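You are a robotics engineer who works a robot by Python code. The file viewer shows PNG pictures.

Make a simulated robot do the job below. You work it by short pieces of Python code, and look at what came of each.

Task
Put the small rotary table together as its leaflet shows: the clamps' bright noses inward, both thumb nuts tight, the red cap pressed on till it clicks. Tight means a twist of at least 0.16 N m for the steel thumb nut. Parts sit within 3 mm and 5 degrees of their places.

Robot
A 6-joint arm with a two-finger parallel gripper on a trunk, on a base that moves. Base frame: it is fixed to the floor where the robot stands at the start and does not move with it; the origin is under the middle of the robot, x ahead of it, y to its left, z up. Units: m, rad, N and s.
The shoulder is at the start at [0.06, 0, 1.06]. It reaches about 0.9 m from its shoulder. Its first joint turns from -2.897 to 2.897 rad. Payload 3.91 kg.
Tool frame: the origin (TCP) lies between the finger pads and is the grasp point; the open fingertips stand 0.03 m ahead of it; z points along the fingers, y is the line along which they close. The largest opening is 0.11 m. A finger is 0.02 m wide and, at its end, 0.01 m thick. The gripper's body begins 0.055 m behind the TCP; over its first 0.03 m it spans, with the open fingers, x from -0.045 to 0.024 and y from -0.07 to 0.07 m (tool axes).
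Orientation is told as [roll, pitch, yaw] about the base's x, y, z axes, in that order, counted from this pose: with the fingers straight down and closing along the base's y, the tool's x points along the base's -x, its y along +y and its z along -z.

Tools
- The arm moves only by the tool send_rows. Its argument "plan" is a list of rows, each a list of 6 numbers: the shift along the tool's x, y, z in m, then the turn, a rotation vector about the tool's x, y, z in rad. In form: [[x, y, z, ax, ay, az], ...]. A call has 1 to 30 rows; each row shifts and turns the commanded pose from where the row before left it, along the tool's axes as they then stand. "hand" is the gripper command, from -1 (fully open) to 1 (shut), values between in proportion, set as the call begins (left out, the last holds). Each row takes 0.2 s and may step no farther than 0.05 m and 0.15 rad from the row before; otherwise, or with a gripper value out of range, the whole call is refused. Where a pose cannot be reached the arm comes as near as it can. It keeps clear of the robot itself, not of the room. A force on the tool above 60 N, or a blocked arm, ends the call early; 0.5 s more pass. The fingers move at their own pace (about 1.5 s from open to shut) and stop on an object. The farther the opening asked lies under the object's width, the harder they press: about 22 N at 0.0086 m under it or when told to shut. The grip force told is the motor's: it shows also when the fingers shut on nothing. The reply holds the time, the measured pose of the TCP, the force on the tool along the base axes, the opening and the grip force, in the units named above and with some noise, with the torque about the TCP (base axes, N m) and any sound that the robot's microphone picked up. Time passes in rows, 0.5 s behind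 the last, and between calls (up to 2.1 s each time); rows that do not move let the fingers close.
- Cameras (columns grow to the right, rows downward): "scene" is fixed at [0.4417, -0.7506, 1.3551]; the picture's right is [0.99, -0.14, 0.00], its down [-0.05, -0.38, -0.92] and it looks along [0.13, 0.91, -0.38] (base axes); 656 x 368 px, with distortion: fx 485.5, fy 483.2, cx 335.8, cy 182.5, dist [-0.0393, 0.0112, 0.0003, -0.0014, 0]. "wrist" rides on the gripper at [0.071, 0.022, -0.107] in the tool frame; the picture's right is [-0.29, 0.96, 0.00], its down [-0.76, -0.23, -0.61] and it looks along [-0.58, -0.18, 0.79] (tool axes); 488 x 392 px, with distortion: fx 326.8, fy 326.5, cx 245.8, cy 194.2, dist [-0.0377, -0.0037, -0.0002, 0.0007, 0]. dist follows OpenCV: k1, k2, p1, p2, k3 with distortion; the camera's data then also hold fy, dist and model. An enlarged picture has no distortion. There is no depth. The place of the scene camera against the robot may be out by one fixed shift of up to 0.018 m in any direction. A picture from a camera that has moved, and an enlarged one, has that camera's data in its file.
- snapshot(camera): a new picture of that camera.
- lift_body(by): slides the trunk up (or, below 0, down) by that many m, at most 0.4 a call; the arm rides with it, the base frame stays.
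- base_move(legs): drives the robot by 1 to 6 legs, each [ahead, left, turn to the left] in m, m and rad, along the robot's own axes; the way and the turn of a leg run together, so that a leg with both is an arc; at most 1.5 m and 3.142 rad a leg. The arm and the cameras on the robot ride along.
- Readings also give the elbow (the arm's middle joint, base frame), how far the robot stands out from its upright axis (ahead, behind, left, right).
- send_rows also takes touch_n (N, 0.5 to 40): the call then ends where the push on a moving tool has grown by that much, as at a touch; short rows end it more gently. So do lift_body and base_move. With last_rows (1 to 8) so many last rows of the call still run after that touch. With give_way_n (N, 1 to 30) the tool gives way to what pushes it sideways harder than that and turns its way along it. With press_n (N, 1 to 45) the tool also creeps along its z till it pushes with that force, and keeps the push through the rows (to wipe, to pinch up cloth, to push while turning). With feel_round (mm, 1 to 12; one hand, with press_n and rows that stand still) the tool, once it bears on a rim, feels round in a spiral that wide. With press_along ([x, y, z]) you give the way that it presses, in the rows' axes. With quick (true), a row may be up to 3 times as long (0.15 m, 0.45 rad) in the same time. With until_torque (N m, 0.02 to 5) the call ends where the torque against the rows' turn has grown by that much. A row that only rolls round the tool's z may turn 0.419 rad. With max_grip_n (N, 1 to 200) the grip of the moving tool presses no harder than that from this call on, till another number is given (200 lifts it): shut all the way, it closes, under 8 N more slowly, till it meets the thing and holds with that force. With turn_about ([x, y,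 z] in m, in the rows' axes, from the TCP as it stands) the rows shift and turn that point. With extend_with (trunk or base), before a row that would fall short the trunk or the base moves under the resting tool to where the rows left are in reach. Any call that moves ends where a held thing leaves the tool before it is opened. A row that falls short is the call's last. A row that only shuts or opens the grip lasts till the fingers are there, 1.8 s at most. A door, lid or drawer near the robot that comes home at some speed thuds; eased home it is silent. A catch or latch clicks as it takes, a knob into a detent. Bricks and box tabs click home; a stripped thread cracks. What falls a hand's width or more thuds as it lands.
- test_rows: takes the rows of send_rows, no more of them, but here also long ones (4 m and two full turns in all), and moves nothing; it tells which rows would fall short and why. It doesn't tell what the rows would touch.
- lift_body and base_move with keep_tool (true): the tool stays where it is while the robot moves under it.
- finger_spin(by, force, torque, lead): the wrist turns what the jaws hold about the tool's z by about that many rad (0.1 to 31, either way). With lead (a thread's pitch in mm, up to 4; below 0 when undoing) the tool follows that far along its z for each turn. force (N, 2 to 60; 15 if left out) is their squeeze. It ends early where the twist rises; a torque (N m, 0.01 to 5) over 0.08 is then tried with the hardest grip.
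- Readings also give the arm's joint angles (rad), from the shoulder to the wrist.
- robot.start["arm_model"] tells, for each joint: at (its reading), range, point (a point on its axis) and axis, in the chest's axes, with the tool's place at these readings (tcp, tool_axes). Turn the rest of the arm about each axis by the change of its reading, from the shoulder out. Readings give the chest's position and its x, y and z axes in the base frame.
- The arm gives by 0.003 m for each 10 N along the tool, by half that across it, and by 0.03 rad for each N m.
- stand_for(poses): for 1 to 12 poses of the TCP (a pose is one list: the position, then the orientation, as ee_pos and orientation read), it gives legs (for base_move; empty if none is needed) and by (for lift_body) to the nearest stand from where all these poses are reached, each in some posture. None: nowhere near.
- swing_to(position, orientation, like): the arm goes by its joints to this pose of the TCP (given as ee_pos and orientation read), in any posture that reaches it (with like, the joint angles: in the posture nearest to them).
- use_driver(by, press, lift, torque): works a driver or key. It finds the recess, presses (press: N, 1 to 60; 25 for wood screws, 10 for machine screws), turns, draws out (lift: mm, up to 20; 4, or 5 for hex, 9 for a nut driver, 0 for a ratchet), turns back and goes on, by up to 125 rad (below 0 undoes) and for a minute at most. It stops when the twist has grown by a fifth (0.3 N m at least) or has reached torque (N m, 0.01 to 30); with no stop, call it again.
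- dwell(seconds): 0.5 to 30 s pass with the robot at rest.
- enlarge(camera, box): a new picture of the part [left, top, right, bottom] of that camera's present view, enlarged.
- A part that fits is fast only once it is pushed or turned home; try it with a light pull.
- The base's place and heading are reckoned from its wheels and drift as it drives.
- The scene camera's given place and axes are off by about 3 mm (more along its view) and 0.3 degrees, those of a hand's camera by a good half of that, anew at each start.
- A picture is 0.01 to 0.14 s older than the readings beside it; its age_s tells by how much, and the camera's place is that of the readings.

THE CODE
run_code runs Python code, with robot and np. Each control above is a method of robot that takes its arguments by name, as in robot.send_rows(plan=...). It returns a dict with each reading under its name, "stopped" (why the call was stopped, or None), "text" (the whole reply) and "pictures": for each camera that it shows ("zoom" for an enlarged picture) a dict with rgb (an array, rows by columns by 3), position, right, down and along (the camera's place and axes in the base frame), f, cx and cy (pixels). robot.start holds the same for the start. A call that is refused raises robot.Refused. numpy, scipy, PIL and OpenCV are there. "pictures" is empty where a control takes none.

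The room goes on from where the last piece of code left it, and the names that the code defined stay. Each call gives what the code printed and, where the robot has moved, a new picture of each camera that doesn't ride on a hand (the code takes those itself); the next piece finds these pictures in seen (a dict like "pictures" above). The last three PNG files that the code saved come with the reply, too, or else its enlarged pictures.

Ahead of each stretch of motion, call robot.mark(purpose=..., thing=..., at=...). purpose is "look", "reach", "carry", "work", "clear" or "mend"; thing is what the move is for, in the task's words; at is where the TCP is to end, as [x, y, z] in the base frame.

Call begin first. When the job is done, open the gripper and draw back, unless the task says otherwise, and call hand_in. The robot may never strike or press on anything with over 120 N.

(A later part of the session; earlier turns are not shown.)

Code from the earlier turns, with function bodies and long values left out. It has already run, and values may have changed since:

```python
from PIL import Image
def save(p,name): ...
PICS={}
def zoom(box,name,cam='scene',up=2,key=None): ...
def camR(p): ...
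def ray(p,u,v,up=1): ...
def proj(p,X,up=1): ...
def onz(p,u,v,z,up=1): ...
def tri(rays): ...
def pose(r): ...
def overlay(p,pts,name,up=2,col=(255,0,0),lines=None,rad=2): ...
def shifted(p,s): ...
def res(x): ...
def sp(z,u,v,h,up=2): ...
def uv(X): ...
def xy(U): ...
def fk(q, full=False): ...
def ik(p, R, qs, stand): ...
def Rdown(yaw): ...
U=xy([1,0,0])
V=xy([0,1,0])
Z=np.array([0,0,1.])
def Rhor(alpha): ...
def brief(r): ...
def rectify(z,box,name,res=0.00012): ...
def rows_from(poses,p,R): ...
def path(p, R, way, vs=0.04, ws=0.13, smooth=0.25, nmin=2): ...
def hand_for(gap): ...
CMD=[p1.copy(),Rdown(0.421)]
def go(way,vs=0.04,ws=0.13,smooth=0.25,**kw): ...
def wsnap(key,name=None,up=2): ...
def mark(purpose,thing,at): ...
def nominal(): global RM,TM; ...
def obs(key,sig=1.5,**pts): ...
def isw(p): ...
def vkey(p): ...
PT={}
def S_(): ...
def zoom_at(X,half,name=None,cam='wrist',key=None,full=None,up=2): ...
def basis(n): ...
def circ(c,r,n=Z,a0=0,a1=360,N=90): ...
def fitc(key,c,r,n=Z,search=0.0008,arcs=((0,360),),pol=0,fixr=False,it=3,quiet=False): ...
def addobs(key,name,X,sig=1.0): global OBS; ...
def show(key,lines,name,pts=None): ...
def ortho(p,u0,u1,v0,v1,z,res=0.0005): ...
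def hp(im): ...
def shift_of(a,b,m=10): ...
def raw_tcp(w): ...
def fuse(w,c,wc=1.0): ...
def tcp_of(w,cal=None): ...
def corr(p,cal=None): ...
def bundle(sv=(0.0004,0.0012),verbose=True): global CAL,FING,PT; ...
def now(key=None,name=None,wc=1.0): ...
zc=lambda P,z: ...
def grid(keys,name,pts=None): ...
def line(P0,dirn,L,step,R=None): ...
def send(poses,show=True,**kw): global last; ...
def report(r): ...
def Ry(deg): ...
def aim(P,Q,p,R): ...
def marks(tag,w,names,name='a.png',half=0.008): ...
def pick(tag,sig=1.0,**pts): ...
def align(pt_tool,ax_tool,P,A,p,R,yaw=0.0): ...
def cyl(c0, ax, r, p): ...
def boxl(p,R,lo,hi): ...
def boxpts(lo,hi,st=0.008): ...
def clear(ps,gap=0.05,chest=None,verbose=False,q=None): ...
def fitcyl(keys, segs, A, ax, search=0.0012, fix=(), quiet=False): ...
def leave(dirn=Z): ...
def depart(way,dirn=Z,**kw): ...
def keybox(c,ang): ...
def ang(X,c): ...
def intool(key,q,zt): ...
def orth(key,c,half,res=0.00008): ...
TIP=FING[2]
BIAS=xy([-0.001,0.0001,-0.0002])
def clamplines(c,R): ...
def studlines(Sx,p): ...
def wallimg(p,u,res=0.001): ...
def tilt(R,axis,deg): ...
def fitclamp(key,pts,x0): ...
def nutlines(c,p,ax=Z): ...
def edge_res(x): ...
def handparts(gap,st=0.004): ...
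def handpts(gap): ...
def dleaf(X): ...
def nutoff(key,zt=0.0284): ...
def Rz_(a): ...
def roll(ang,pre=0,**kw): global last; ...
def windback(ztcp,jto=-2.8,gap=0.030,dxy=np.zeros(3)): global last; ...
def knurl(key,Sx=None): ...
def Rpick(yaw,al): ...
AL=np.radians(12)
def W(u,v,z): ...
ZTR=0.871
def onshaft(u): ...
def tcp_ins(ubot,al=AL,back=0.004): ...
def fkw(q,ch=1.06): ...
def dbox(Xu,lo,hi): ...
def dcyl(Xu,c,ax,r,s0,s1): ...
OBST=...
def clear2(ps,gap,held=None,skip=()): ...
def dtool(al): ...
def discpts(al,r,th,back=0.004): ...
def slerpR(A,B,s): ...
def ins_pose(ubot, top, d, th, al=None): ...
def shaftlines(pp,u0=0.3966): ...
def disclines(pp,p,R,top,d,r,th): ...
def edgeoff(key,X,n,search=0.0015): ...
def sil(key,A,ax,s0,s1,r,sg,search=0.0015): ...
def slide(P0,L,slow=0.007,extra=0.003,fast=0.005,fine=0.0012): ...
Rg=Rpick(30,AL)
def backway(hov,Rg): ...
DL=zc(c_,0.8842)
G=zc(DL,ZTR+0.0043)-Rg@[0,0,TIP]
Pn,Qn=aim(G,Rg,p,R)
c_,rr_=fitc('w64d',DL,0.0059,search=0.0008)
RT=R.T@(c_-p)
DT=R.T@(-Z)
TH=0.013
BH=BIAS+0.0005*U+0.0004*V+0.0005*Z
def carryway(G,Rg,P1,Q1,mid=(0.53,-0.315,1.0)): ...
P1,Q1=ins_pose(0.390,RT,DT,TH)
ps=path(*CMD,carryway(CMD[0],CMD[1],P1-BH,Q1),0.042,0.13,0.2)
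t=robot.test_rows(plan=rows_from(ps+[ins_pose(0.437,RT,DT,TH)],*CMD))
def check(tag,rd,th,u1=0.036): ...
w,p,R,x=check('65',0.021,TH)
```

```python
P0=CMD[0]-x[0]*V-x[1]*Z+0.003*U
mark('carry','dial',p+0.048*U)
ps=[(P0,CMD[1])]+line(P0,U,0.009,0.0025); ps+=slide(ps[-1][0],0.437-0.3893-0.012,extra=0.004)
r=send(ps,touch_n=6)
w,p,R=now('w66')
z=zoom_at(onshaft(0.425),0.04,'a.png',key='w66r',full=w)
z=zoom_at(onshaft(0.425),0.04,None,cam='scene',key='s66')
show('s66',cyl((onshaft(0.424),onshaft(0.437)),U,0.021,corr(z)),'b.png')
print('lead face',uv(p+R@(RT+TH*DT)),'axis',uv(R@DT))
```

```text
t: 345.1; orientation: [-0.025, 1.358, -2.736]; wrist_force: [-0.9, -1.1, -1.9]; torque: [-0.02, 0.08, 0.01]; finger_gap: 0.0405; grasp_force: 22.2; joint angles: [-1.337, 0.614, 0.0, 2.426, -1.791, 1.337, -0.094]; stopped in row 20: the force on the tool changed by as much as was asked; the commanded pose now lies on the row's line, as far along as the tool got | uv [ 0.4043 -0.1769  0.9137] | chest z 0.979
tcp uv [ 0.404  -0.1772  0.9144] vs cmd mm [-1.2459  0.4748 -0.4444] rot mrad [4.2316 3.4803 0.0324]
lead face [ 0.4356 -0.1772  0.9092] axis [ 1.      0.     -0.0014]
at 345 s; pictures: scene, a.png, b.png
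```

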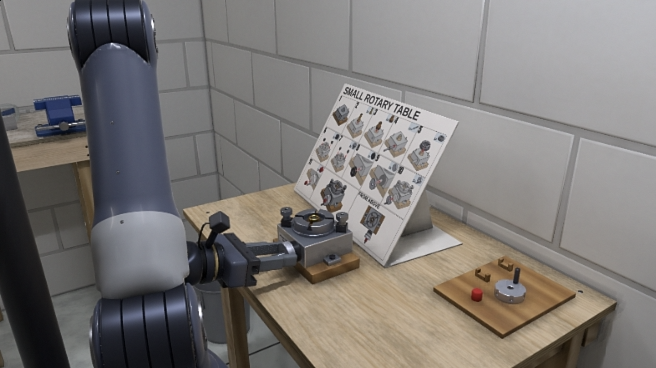

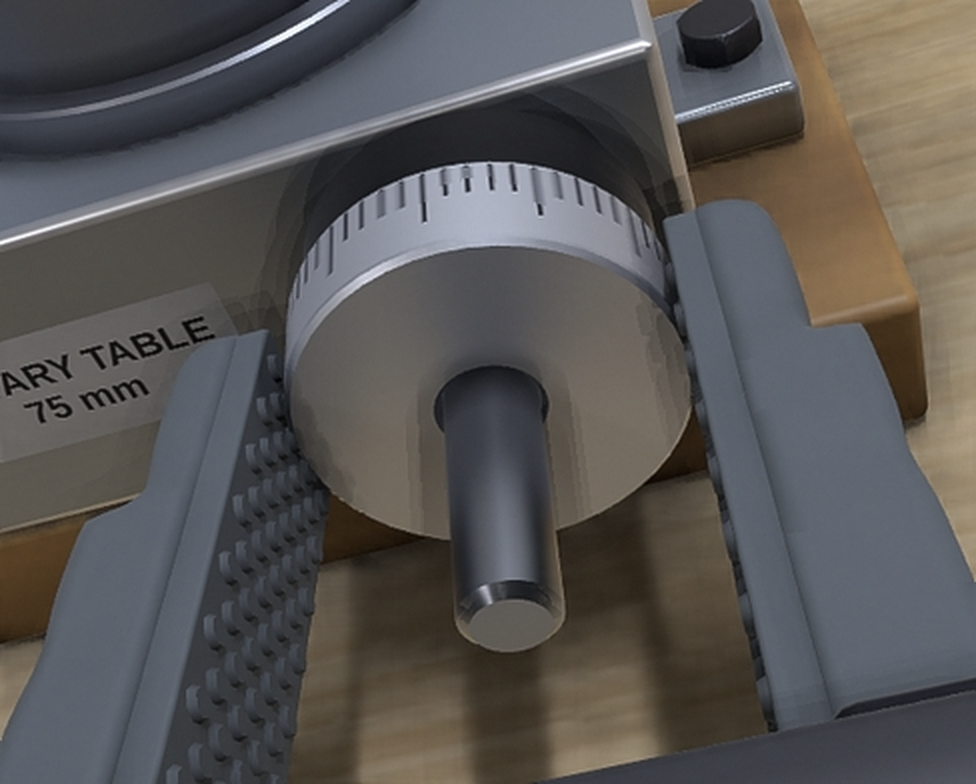

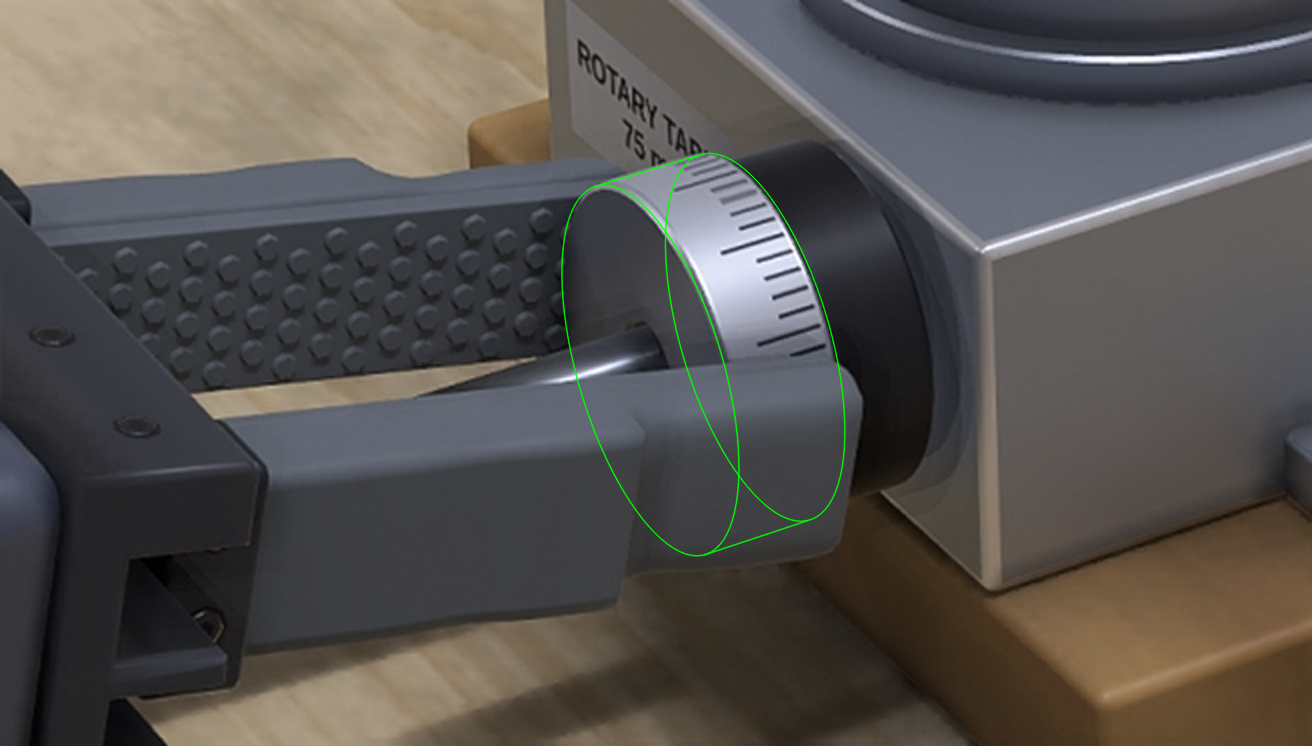

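```python
WH=PT['wheel'].copy(); d_=uv(PT['crank']-WH); yawW=np.degrees(np.arctan2((PT['crank']-WH)@V,(PT['crank']-WH)@U)); print(yawW)
Rg=Rpick(yawW,AL); G=zc(WH,ZTR+0.0043)-Rg@[0,0,TIP]; hov=G+0.04*Z
OBST['dial']=lambda X:dcyl(X,(0,-0.177,0.9092),(1,0,0),0.0212,0.424,0.437)
def backway(hov,Rg,mid=(0.55,-0.30,1.0)):
    Q1=CMD[1]
    return [(CMD[0]-0.018*U+0.012*Z,Q1),(W(0.38,-0.19,0.985),slerpR(Rg,Q1,0.75)),(W(*mid),slerpR(Rg,Q1,0.28)),(hov+0.02*Z-0.015*U+0.012*V-BIAS,slerpR(Rg,Q1,0.02)),(hov-BIAS,Rg)]
ps=[tuple(CMD)]+path(*CMD,backway(hov,Rg),0.045,0.135,0.2)
print(len(ps)); clear2(ps[2:],0.058); clear2([(G,Rg)],0.058); clear(ps,0.058)
t=robot.test_rows(plan=rows_from(ps,*CMD)); print(t['text'])
if t['text'].startswith('every'):
    mark('reach','handwheel',hov)
    r=send(ps,hand=hand_for(0.058))
    w,p,R=now('w67')
    z=zoom_at(WH+0.005*Z,0.042,None,key='w67d',full=w)
    c_,rr_=fitc('w67d',zc(WH,0.8871),0.0059,search=0.0012); ck,rk=fitc('w67d',zc(PT['crank'],0.916),0.0036,search=0.0006)
    show('w67d',[circ(c_,0.0244),circ(c_,rr_),circ(zc(c_,ZTR+0.0006),0.025),circ(ck,rk),circ(zc(ck,0.887),0.0045)],'a.png')
    z=zoom_at(onshaft(0.425),0.04,None,cam='scene',key='s67')
    show('s67',cyl((onshaft(0.424),onshaft(0.437)),U,0.021,corr(z)),'b.png')
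```

```text
12.049281585559642
26
{'housing': (0.0348, 0), 'shaft': (0.0229, 0), 'posts': (0.0293, 23), 'ring': (0.0238, 0), 'dial': (0.0119, 0), 'wheel': (0.0236, 22), 'cap': (0.0376, 23)}
{'bench': (0.0119, 0), 'tray': (0.0019, 0), 'posts': (0.0032, 0), 'wheel': (0.0037, 0), 'cap': (0.0219, 0)}
26 rows; clear: leaflet-hand 0.075 leaflet-forearm 0.135 wall 0.126 table 0.023 ikerr 0.0000 q end [ 0.18  0.67  1.24  0.09  1.04 -0.44]
every row is in reach
t: 350.9; orientation: [0.003, -0.206, 0.635]; wrist_force: [0.2, -1.2, -0.8]; torque: [-0.02, 0.03, -0.03]; finger_gap: 0.0578; grasp_force: 0.2; joint angles: [0.185, 0.667, 0.0, 1.248, 0.094, 1.037, -0.44] | uv [ 0.6992 -0.4501  0.9415] | chest z 0.9791
tcp uv [ 0.6991 -0.4495  0.9416] vs cmd mm [-0.871  -0.6034 -1.6   ] rot mrad [ 0.024   5.1584 -2.6629]
w67d c [ 704.2807 -447.511   887.1   ] r 5.34 inl 0.77
w67d c [ 722.148  -443.5462  916.    ] r 3.88 inl 0.37
at 351 s; pictures: scene, a.png, b.png
```

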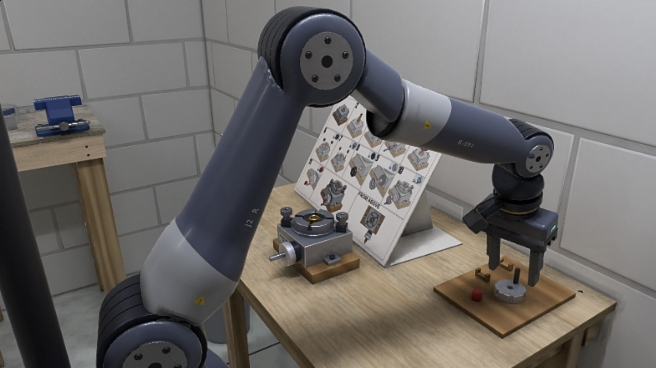

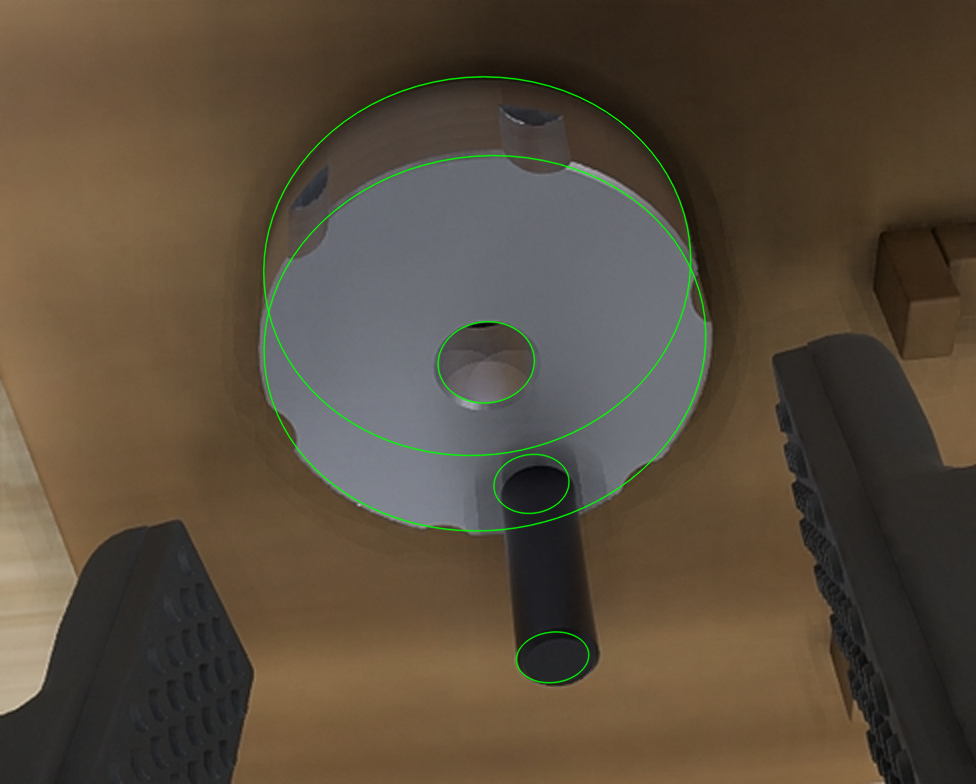

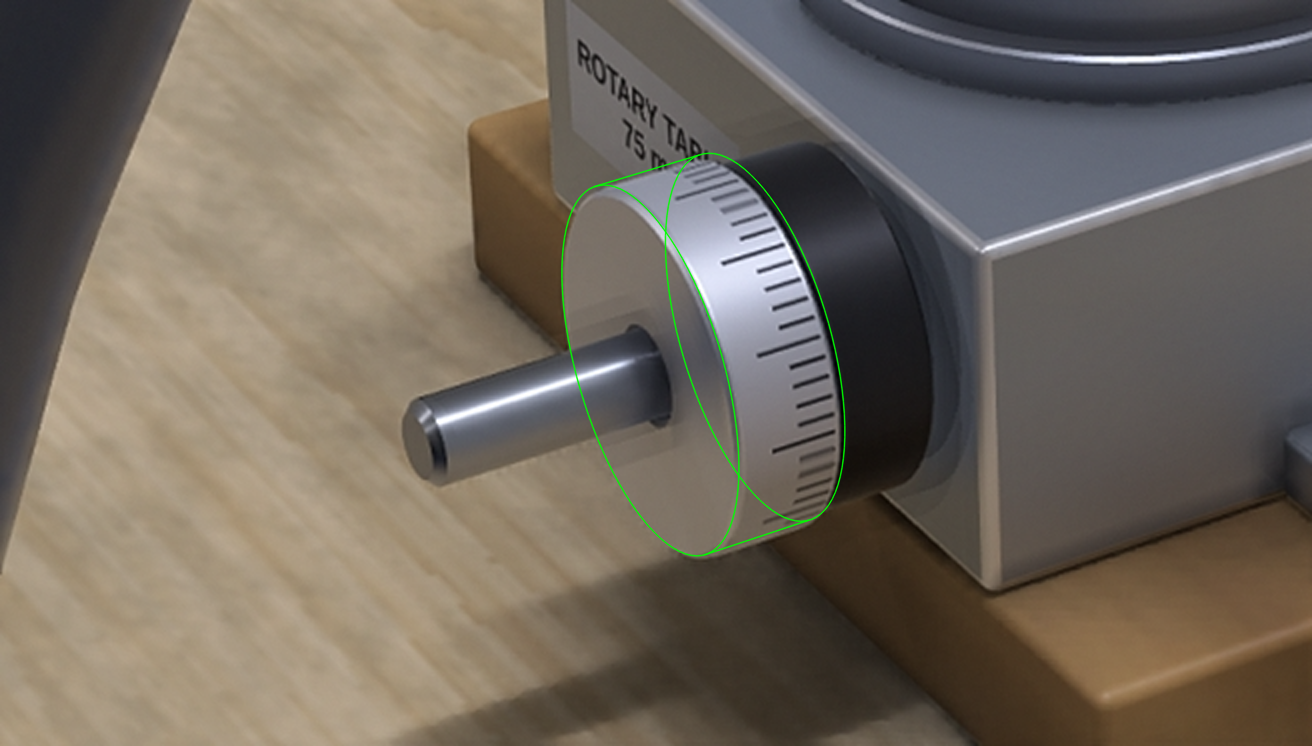

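```python
c_,rr_=fitc('w67d',zc(WH,0.8871),0.0244,search=0.0005,it=3)
WH=zc(c_,0.8871)
G=zc(WH,ZTR+0.0046)-Rg@[0,0,TIP]
Pn,Qn=aim(G,Rg,p,R)
mark('reach','handwheel',G)
r=go([(Pn,Qn)],vs=0.012,touch_n=5)
w,p,R=now('w68')
z=zoom_at(WH+0.003*Z,0.04,'b.png',key='w68d',full=w)
c_,rr_=fitc('w68d',WH,0.0244,search=0.0006)
print('in tool',R.T@(c_-p)*1000,'want',(np.array([0,0,TIP])+(0.0046-0.016)*dtool(AL))*1000)
show('w68d',[circ(c_,rr_),circ(c_,0.0059),circ(zc(c_,ZTR+0.0006),0.025)],'a.png')
```

```text
w67d c [ 704.8039 -447.4409  887.1   ] r 24.57 inl 0.57
t: 353.0; orientation: [-0.002, -0.219, 0.636]; wrist_force: [-0.1, -0.1, -1.1]; torque: [0.01, -0.03, -0.02]; finger_gap: 0.0578; grasp_force: 0.0; joint angles: [0.185, 0.71, 0.0, 1.304, 0.106, 0.927, -0.454] | uv [ 0.6994 -0.4481  0.9032] | chest z 0.9791
tcp uv [ 0.6994 -0.4486  0.9036] vs cmd mm [-0.4646 -0.5324 -1.3237] rot mrad [ 5.7276 -2.3944 -4.0769]
w68d c [ 704.7616 -447.4406  887.1   ] r 24.87 inl 0.43
in tool [-1.7262  0.031  17.308 ] want [-2.3702  0.     17.2127]
at 353 s; pictures: scene, b.png, a.png
```

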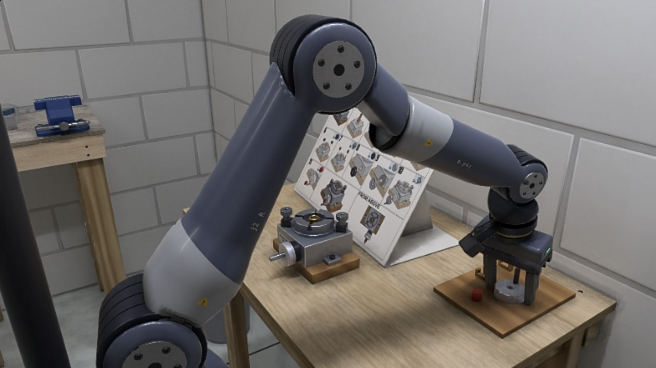

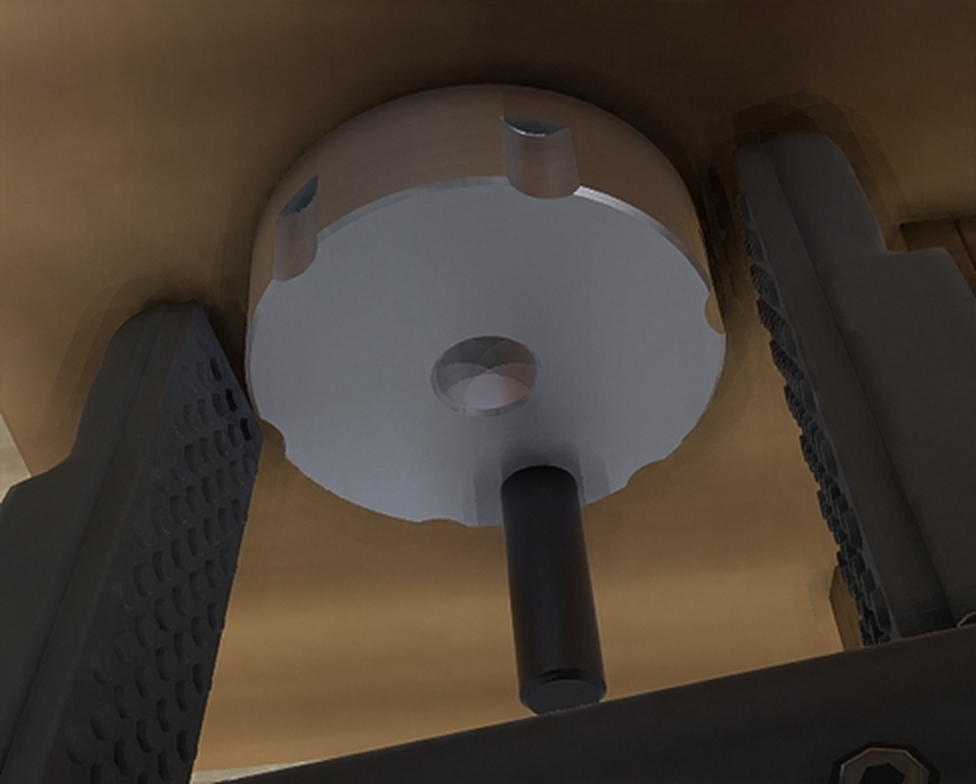

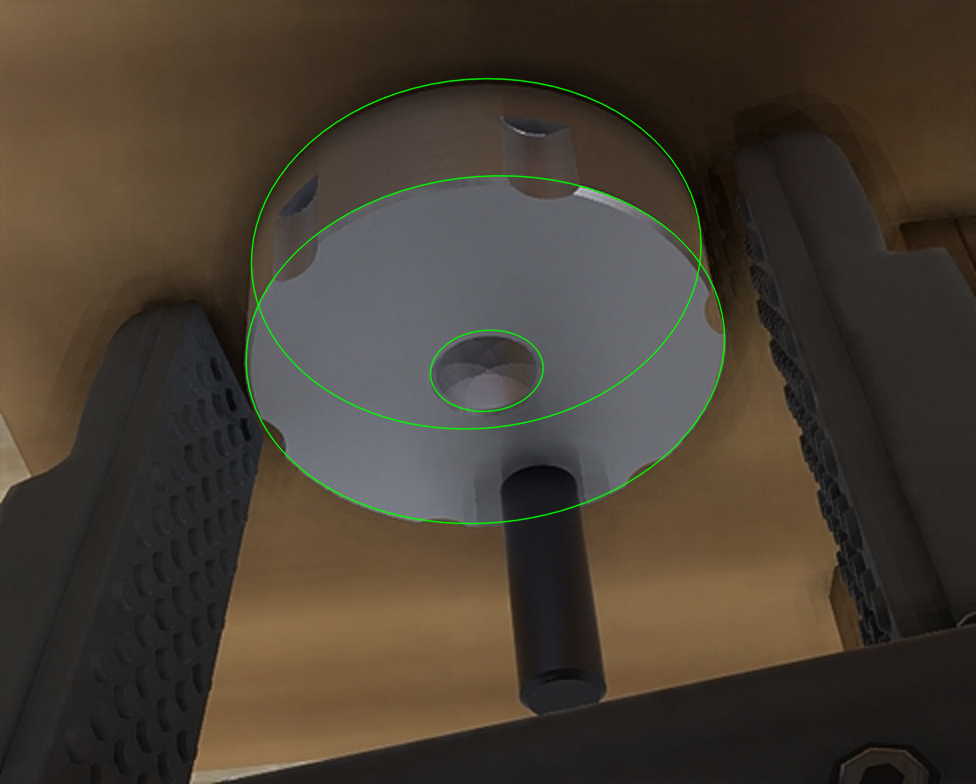

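```python
r=send([tuple(CMD)],hand=1.0)
w,p,R=now('w69')
z=zoom_at(WH+0.003*Z,0.04,None,key='w69d',full=w)
z2=zoom_at(WH,0.018,None,key='w69b',full=w)
c_,rr_=fitc('w69b',WH+0.0006*U,0.0059,search=0.0005)
ck0=zc(c_+0.0178*(np.cos(np.radians(13))*U+np.sin(np.radians(13))*V),0.8871)
a=[sil('w69d',ck0,Z,0.004,0.024,0.0045,s,0.0015) for s in(1,-1)]; print('crank sil',a[0][0]*1e3,a[1][0]*1e3,uv(a[0][1]))
ck=ck0+a[0][1]*(a[0][0]+a[1][0])/2; ck[2]=0.8871
RT=R.T@(c_-p); DT=R.T@(-Z); TH=0.016; CK=R.T@(ck-c_); print('top in tool',RT*1000,'axis',DT,'crank',CK*1000)
show('w69d',[circ(c_,0.0244),circ(c_,rr_),circ(zc(c_,ZTR+0.0006),0.025)]+cyl((ck,ck+0.029*Z),Z,0.0045,corr(z)),'a.png')
P1,Q1=ins_pose(0.390,RT,DT,TH); k=Q1@CK; print('crank off plumb deg',np.degrees(np.arctan2(k@V,-k@Z)))
```

```text
t: 354.1; orientation: [-0.002, -0.217, 0.636]; wrist_force: [2.1, 0.8, 1.9]; mean force: [0.1, -0.06, 0.24]; torque: [0.02, -0.01, -0.03]; finger_gap: 0.049; grasp_force: 21.3; joint angles: [0.183, 0.71, 0.0, 1.306, 0.105, 0.929, -0.454] | uv [ 0.6989 -0.4478  0.9034] | chest z 0.9791
tcp uv [ 0.6991 -0.4484  0.9037] vs cmd mm [-0.7658 -0.3359 -1.2174] rot mrad [ 4.9495 -1.2049 -4.1125]
w69b c [ 705.4708 -447.2672  887.1   ] r 5.44 inl 0.71
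crank sil 0.5 0.8250000000000002 [-0.028   0.9996  0.    ]
top in tool [-2.6882 -0.2022 17.6215] axis [ 0.2158 -0.0002  0.9764] crank [-17.4942   0.9731   3.866 ]
crank off plumb deg -3.1087788250788746
at 354 s; pictures: scene, a.png
```

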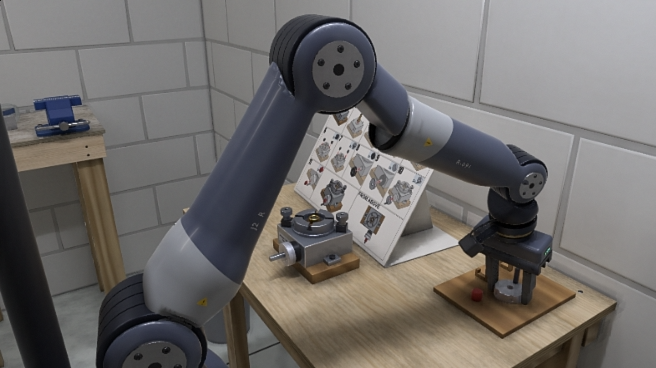

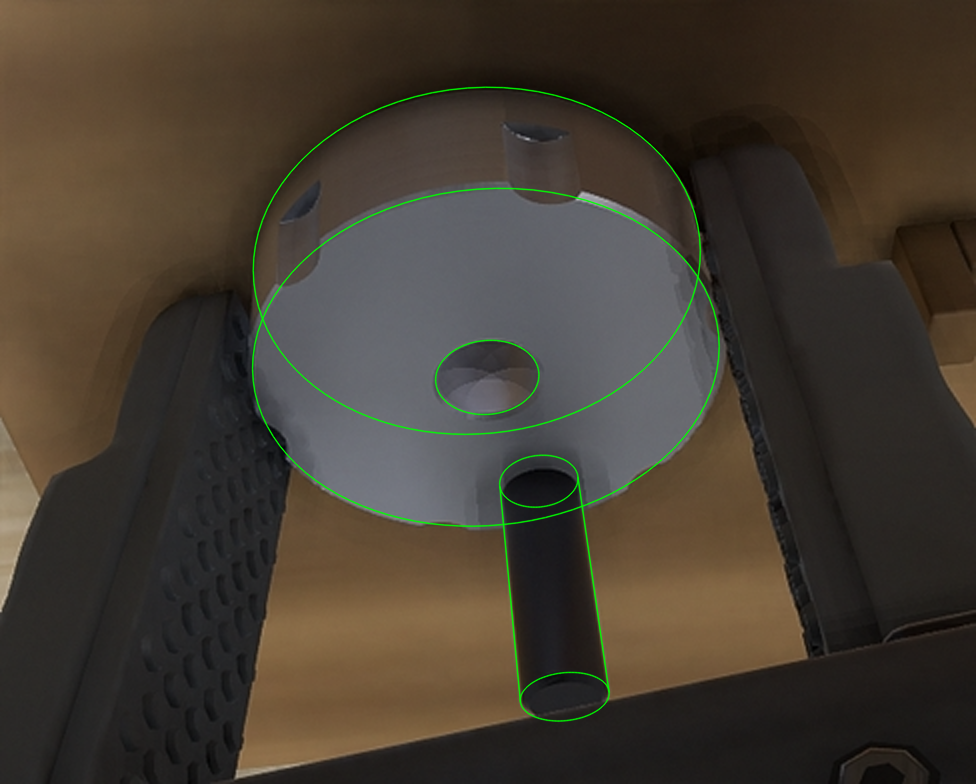

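```python
z=PICS['w69b']; im=z['rgb'].astype(float); im=np.clip((im-30)*2.2,0,255).astype(np.uint8)
Image.fromarray(im).resize((976,784),Image.LANCZOS).save('a.png')
c1,r1=fitc('w69b',c_,0.0058,search=0.0003,it=3); c2,r2=fitc('w69b',c_-0.0005*Z,0.0052,search=0.0003,it=3)
c3,r3=fitc('w69d',c_,0.0245,search=0.0004,it=3)
show('w69b',[circ(c1,r1),circ(c2,r2)],'b.png')
for c in(c1,c2,c3): print(R.T@(zc(c,0.8871)-p)*1000)
```

```text
w69b c [ 705.8754 -447.3028  887.1   ] r 5.73 inl 0.74
w69b c [ 705.8937 -447.1153  886.6   ] r 5.34 inl 0.86
w69d c [ 705.6577 -447.1754  887.1   ] r 24.31 inl 0.38
[-3.0676 -0.3211 17.7053]
[-3.123  -0.1414 17.7175]
[-2.8854 -0.1512 17.665 ]
at 354 s; pictures: a.png, b.png
```

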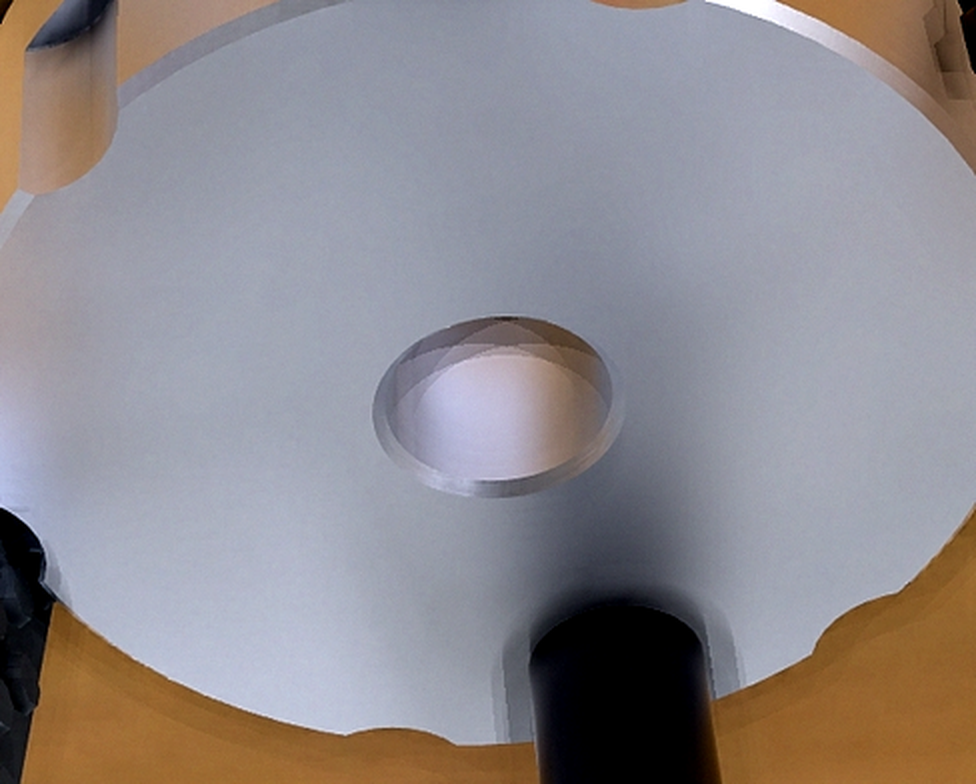

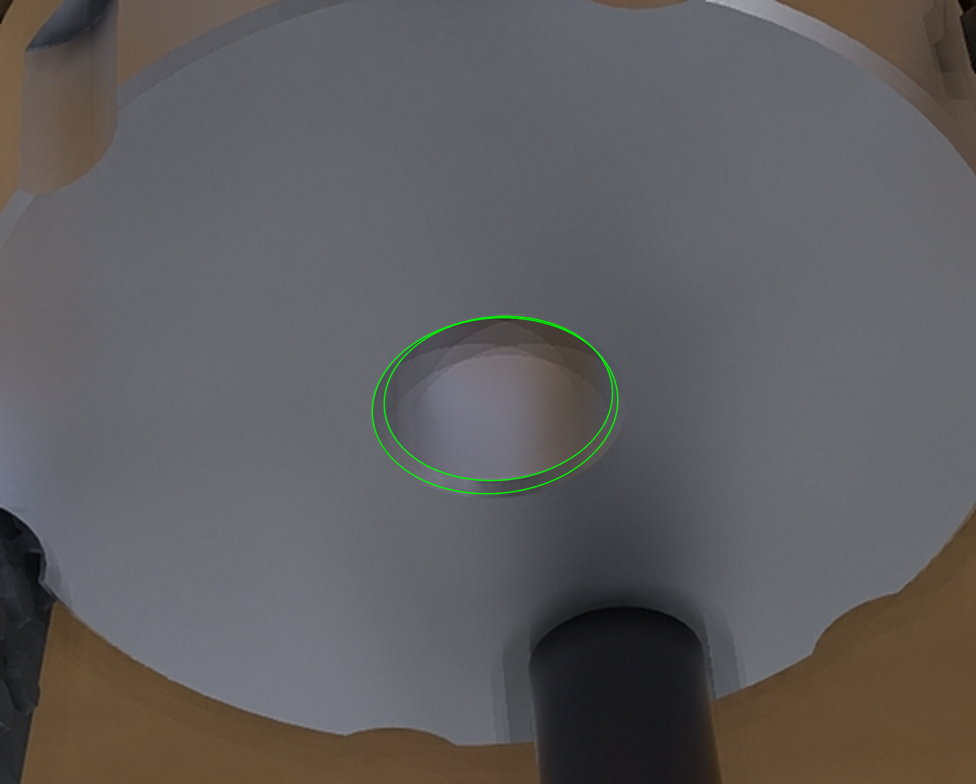

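```python
RT=np.array([-0.0031,-0.00014,0.0177])
_,Q1=ins_pose(0.390,RT,DT,TH); Q1=tilt(Q1,U,1.9); P1=onshaft(0.390)-Q1@(RT+TH*DT)
BH=BIAS+0.0004*V-0.0003*Z
def carryway(G,Rg,P1,Q1,mid=(0.55,-0.30,1.005)):
    return [(G+0.05*Z,Rg),(W(*mid),slerpR(Rg,Q1,0.28)),(W(0.38,-0.195,0.99),slerpR(Rg,Q1,0.72)),(P1-0.014*U+0.014*Z,Q1),(P1,Q1)]
ps=path(*CMD,carryway(CMD[0],CMD[1],P1-BH,Q1),0.04,0.125,0.2)
print(len(ps)); clear2(ps[1:-2],0.05,discpts(AL,0.025,0.016),skip=('wheel',))
clear(ps,0.05)
t=robot.test_rows(plan=rows_from(ps+[(P1+0.035*U,Q1)],*CMD)); print(t['text'])
if t['text'].startswith('every'):
    mark('carry','handwheel',P1)
    r=send(ps)
    w,p,R,x=check('70',0.025,TH,u1=0.028)
```

```text
27
{'housing': (0.0358, 15), 'shaft': (0.0111, 22), 'posts': (0.0319, 0), 'ring': (0.0375, 19), 'dial': (0.0257, 19), 'cap': (0.0337, 0)}
27 rows; clear: leaflet-hand 0.075 leaflet-forearm 0.134 wall 0.126 table 0.025 ikerr 0.0000 q end [-1.58  0.59  2.45 -1.55  1.35 -0.07]
every row is in reach
t: 360.6; orientation: [-0.184, 1.351, -2.9]; wrist_force: [0.2, 0.1, -0.7]; torque: [-0.02, -0.02, -0.03]; finger_gap: 0.049; grasp_force: 21.3; joint angles: [-1.58, 0.595, 0.0, 2.443, -1.548, 1.354, -0.063] | uv [ 0.3587 -0.176   0.9158] | chest z 0.9797
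tcp uv [ 0.3583 -0.1771  0.9161] vs cmd mm [-0.0554  0.8093 -0.4146] rot mrad [ 6.1561  2.5206 -6.6507]
lead face [ 0.3909 -0.1769  0.9093] axis [ 1.     -0.0067  0.0002]
scene shaft -0.32 -0.2533333333333334
scene disc top 0.8749999999999999
wrist shaft -0.09999999999999994 0.2833333333333333
w70r c [ 374.9488 -176.74    909.2626] r 5.90 inl 0.89
bore in tool [-3.1428 -0.1708 17.7094] was [-3.1  -0.14 17.7 ]
disc minus shaft v,z mm [-0.3616  1.8083]
at 361 s; pictures: scene, a.png, b.png
```

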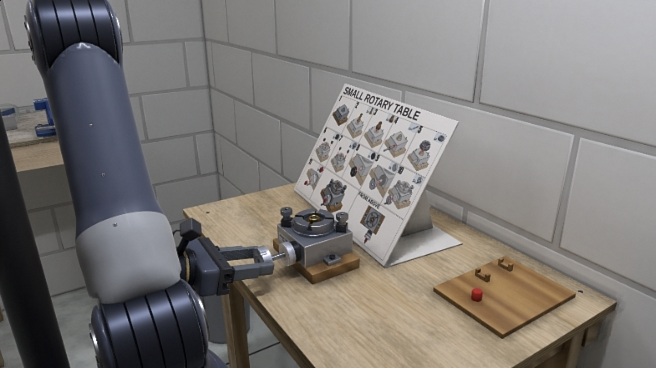

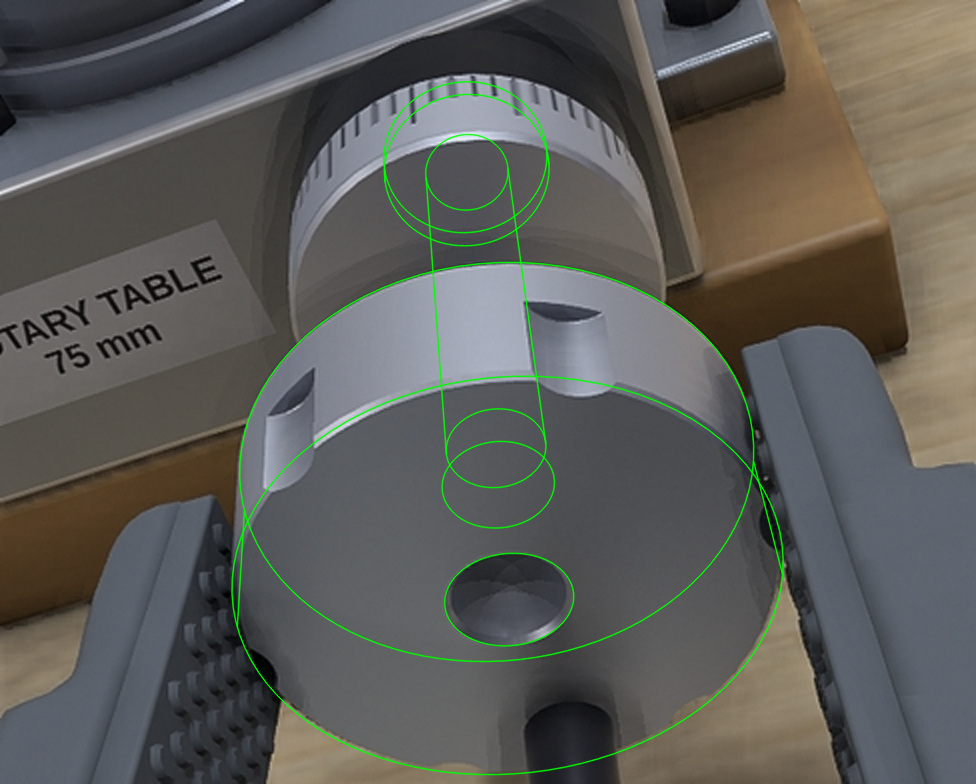

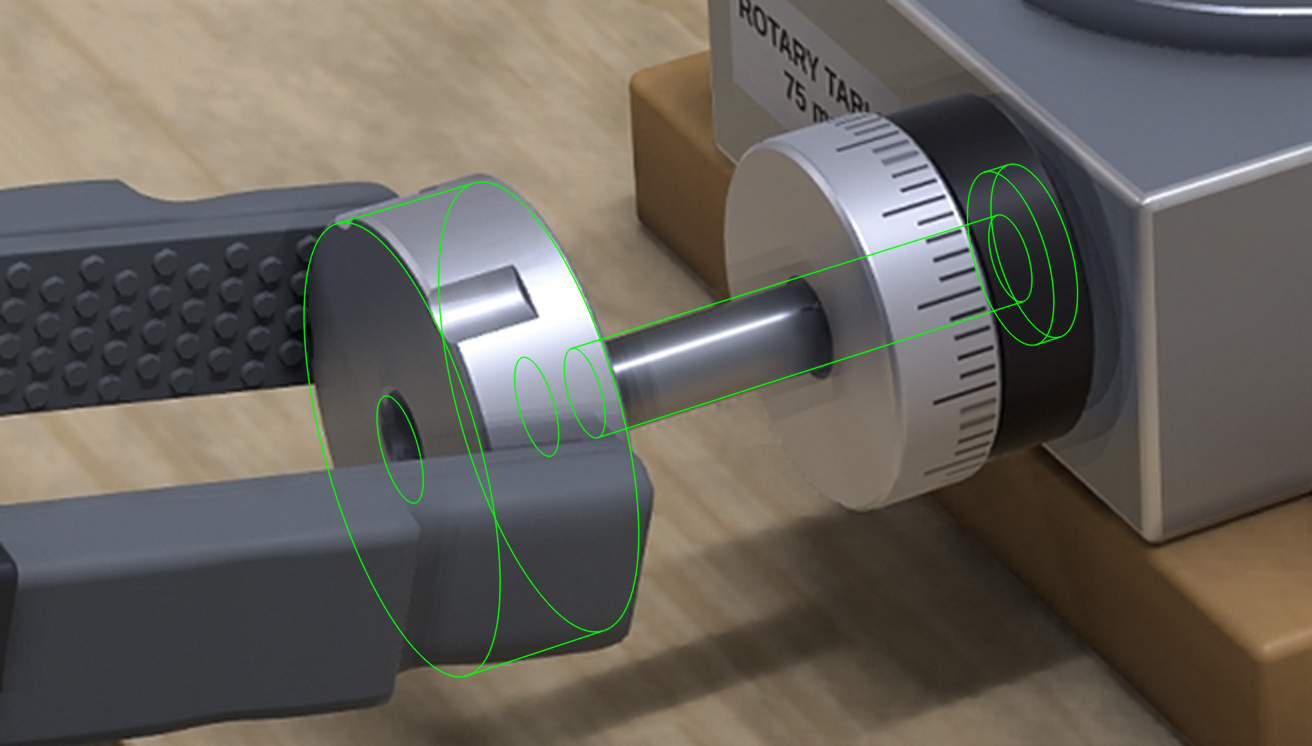

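```python
cw=[sil('w70r',onshaft(0.424)-0.0003*Z,U,0.001,0.004,0.021,s,0.001) for s in(1,-1)]; print('wrist dial',cw[0][0]*1e3,cw[1][0]*1e3,uv(cw[0][1]))
cd,rd=fitc('w70r',onshaft(0.424)-0.0003*Z,0.0204,n=U,search=0.0015,arcs=((0,360),),fixr=True)
a,b,_=basis(U); print(uv(a),uv(b))
show('w70r',[circ(cd,rd,U)]+cyl((onshaft(0.4246)-0.0003*Z,onshaft(0.4364)-0.0003*Z),U,0.021,corr(PICS['w70r'])),'a.png')
```

```text
wrist dial 0.4333333333333333 0.2000000000000001 [0.     0.9705 0.2411]
w70r c [ 424.     -177.0033  907.4474] r 20.40 inl 0.33
[0. 1. 0.] [ 0. -0.  1.]
at 361 s; pictures: a.png
```

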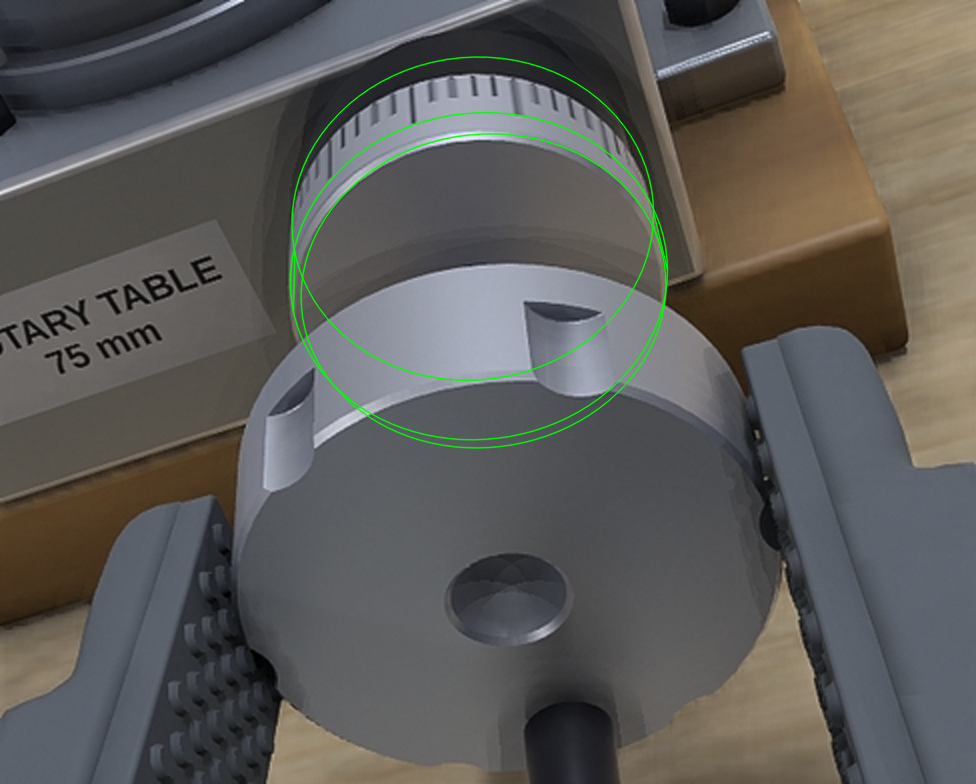

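```python
Qc=tilt(CMD[1],Z,np.degrees(0.004)); lead_t=RT+TH*DT
P0=CMD[0]+CMD[1]@lead_t-Qc@lead_t+0.0005*V-0.0018*Z+0.0015*U
mark('carry','handwheel',p+0.033*U)
ps=[(P0,Qc)]+line(P0,U,0.010,0.002,Qc); a=line(ps[-1][0],U,0.015,0.005,Qc); ps+=a+line(a[-1][0],U,0.011,0.0012,Qc)
r=send(ps,touch_n=6)
w,p,R=now('w71')
z=zoom_at(onshaft(0.41),0.045,'a.png',key='w71r',full=w)
z=zoom_at(onshaft(0.42),0.04,None,cam='scene',key='s71')
show('s71',cyl((onshaft(0.408),onshaft(0.424)),U,0.025,corr(z)),'b.png')
print('lead face',uv(p+R@(RT+TH*DT)),'axis',uv(R@DT)); print(len(ps))
```

```text
t: 364.6; orientation: [-0.18, 1.35, -2.888]; wrist_force: [-0.7, 0.3, 1.3]; torque: [0.0, -0.05, 0.05]; finger_gap: 0.049; grasp_force: 22.1; joint angles: [-1.403, 0.609, 0.0, 2.44, -1.735, 1.339, -0.052]; stopped in row 17: the force on the tool changed by as much as was asked; the commanded pose now lies on the row's line, as far along as the tool got | uv [ 0.3906 -0.1757  0.9132] | chest z 0.9797
tcp uv [ 0.3906 -0.1769  0.9139] vs cmd mm [-1.0056  0.5659 -0.8966] rot mrad [ 5.4583  2.4311 -3.0338]
lead face [ 0.4232 -0.1765  0.907 ] axis [1.     0.001  0.0001]
19
at 365 s; pictures: scene, a.png, b.png
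```

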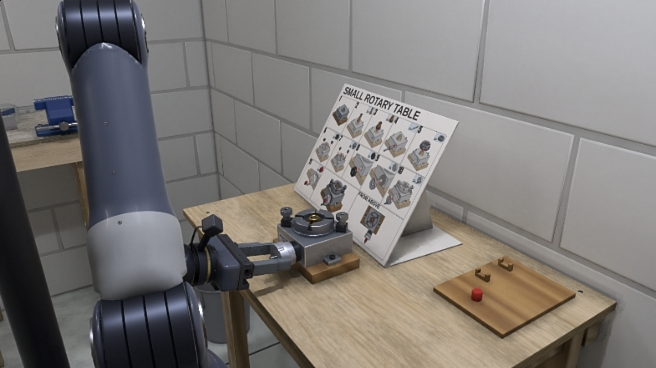

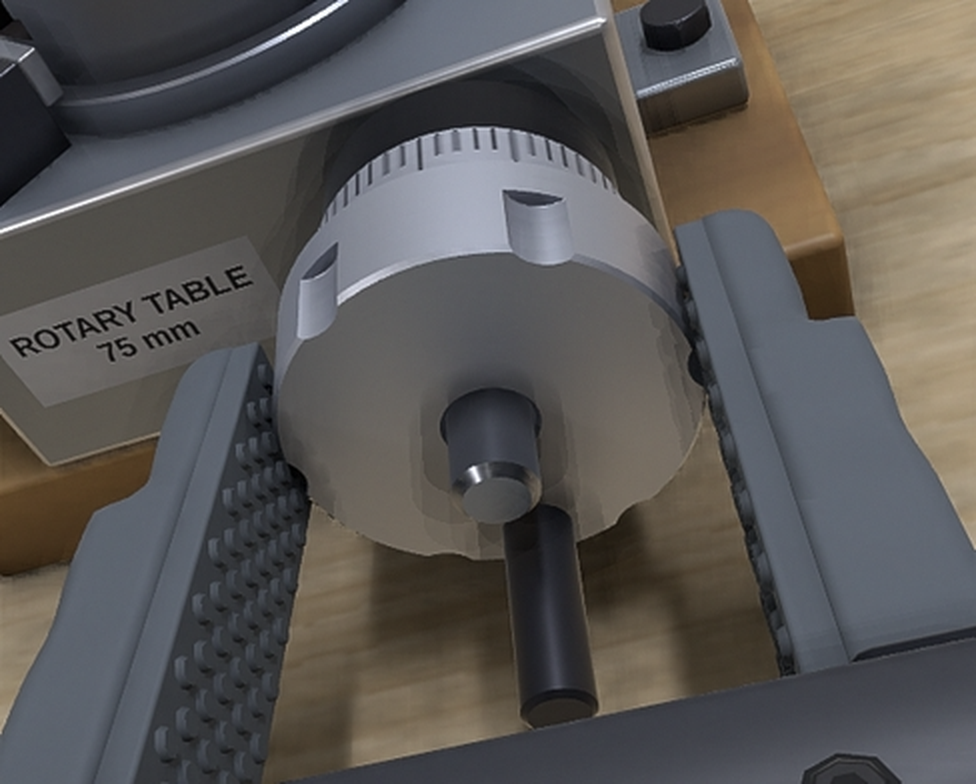

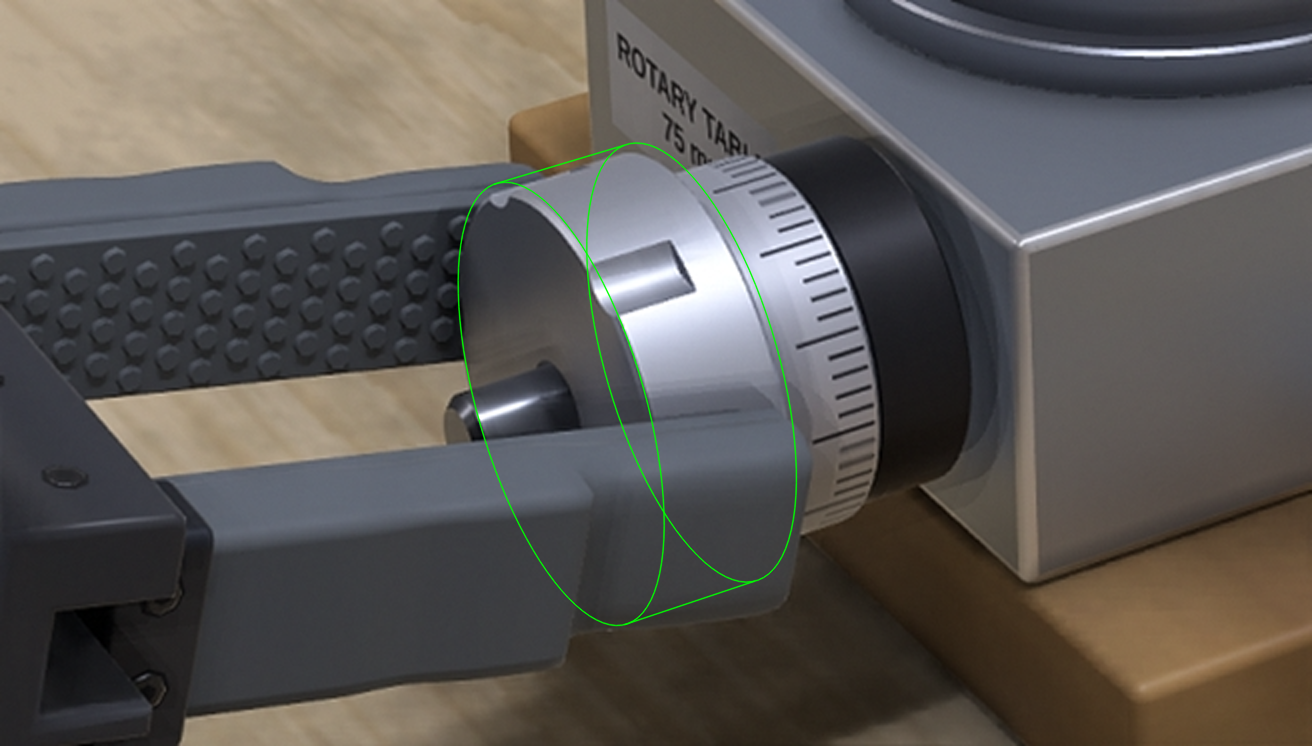

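```python
OBST['wheel']=lambda X:np.minimum(dcyl(X,(0,-0.177,0.909),(1,0,0),0.0252,0.4078,0.424),dcyl(X,(0,-0.177,0.8896),(1,0,0),0.0046,0.379,0.408))
CP=PT['cap'].copy(); Rg=Ry(8); G=zc(CP,ZTR+0.005)-Rg@[0,0,TIP]; hov=G+0.035*Z
ps=[tuple(CMD)]+path(*CMD,backway(hov,Rg,mid=(0.53,-0.29,1.0)),0.045,0.135,0.2)
print(len(ps)); clear2(ps[2:],0.062); clear(ps,0.062)
Qh=Rhor(0.0); Ph=onshaft(0.390-0.005)-Qh@[0,0,TIP]
pc=path(G,Rg,carryway(G,Rg,Ph,Qh,mid=(0.52,-0.28,1.0)),0.042,0.13,0.2)
clear2(pc[1:-2],0.018,discpts(0,0.009,0.016,0.005),skip=('cap',)); clear2([(Ph+0.018*U,Qh)],0.018)
t=robot.test_rows(plan=rows_from(ps,*CMD)); print(t['text'])
t2=robot.test_rows(plan=rows_from(ps[1::3]+[ps[-1]]+pc[::2]+[pc[-1],(Ph+0.018*U,Qh),(Ph-0.02*U,Qh)],*CMD)); print(t2['text'])
```

```text
26
{'shaft': (0.0254, 0), 'ring': (0.0337, 1), 'dial': (0.0218, 1), 'wheel': (0.0075, 0), 'cap': (0.0321, 23)}
26 rows; clear: leaflet-hand 0.076 leaflet-forearm 0.116 wall 0.159 table 0.023 ikerr 0.0000 q end [ 0.12  0.64  1.29 -0.    1.22 -0.26]
{'shaft': (0.0179, 23), 'dial': (0.0351, 21), 'wheel': (0.019, 21)}
{'shaft': (0.004, 0), 'bench': (0.0362, 0), 'ring': (0.0339, 0), 'dial': (0.0209, 0), 'wheel': (0.0047, 0)}
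every row is in reach
every row is in reach
at 365 s; pictures: scene
```

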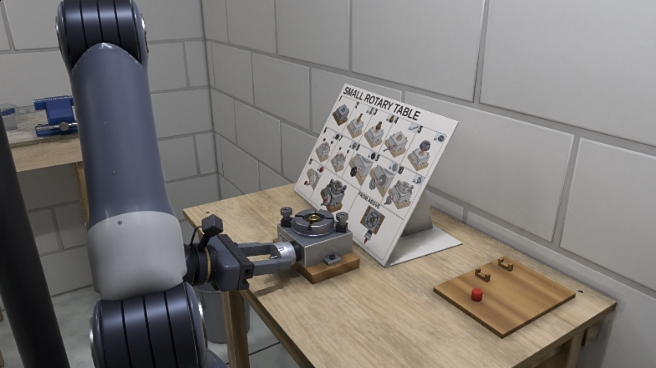

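```python
mark('reach','red cap',hov)
r=send(ps,hand=hand_for(0.060))
w,p,R=now('w72')
z=zoom_at(CP,0.02,None,key='w72c',full=w)
c_,rr_=fitc('w72c',zc(CP,0.8872),0.0075,search=0.001)
show('w72c',[circ(c_,rr_)]+cyl((c_-0.0015*Z,zc(c_,ZTR)),Z,0.009,corr(z)),'a.png')
z=zoom_at(onshaft(0.415),0.04,None,cam='scene',key='s72')
ckb=onshaft(0.408)-0.0197*Z
show('s72',cyl((onshaft(0.408),onshaft(0.424)),U,0.025,corr(z))+cyl((ckb,ckb-0.028*U),U,0.0045,corr(z))+cyl((onshaft(0.3966),onshaft(0.408)),U,0.005,corr(z)),'b.png')
z=zoom_at(CP,0.02,None,cam='scene',key='s72c'); show('s72c',[circ(c_,rr_)]+cyl((c_-0.0015*Z,zc(c_,ZTR)),Z,0.009,corr(z)),'c.png')
```

```text
t: 371.1; orientation: [0.003, 0.0, 0.565]; wrist_force: [-0.2, -0.2, -0.2]; torque: [0.03, -0.02, 0.0]; finger_gap: 0.0598; grasp_force: 0.1; joint angles: [0.117, 0.637, 0.0, 1.293, 0.005, 1.211, -0.264] | uv [ 0.6524 -0.4211  0.9386] | chest z 0.9801
tcp uv [ 0.6521 -0.4221  0.9387] vs cmd mm [-1.135   1.1541 -0.8478] rot mrad [ 3.4572  2.2207 -2.3978]
w72c c [ 652.5537 -422.6198  887.2   ] r 7.73 inl 0.55
at 371 s; pictures: scene, a.png, b.png, c.png
```

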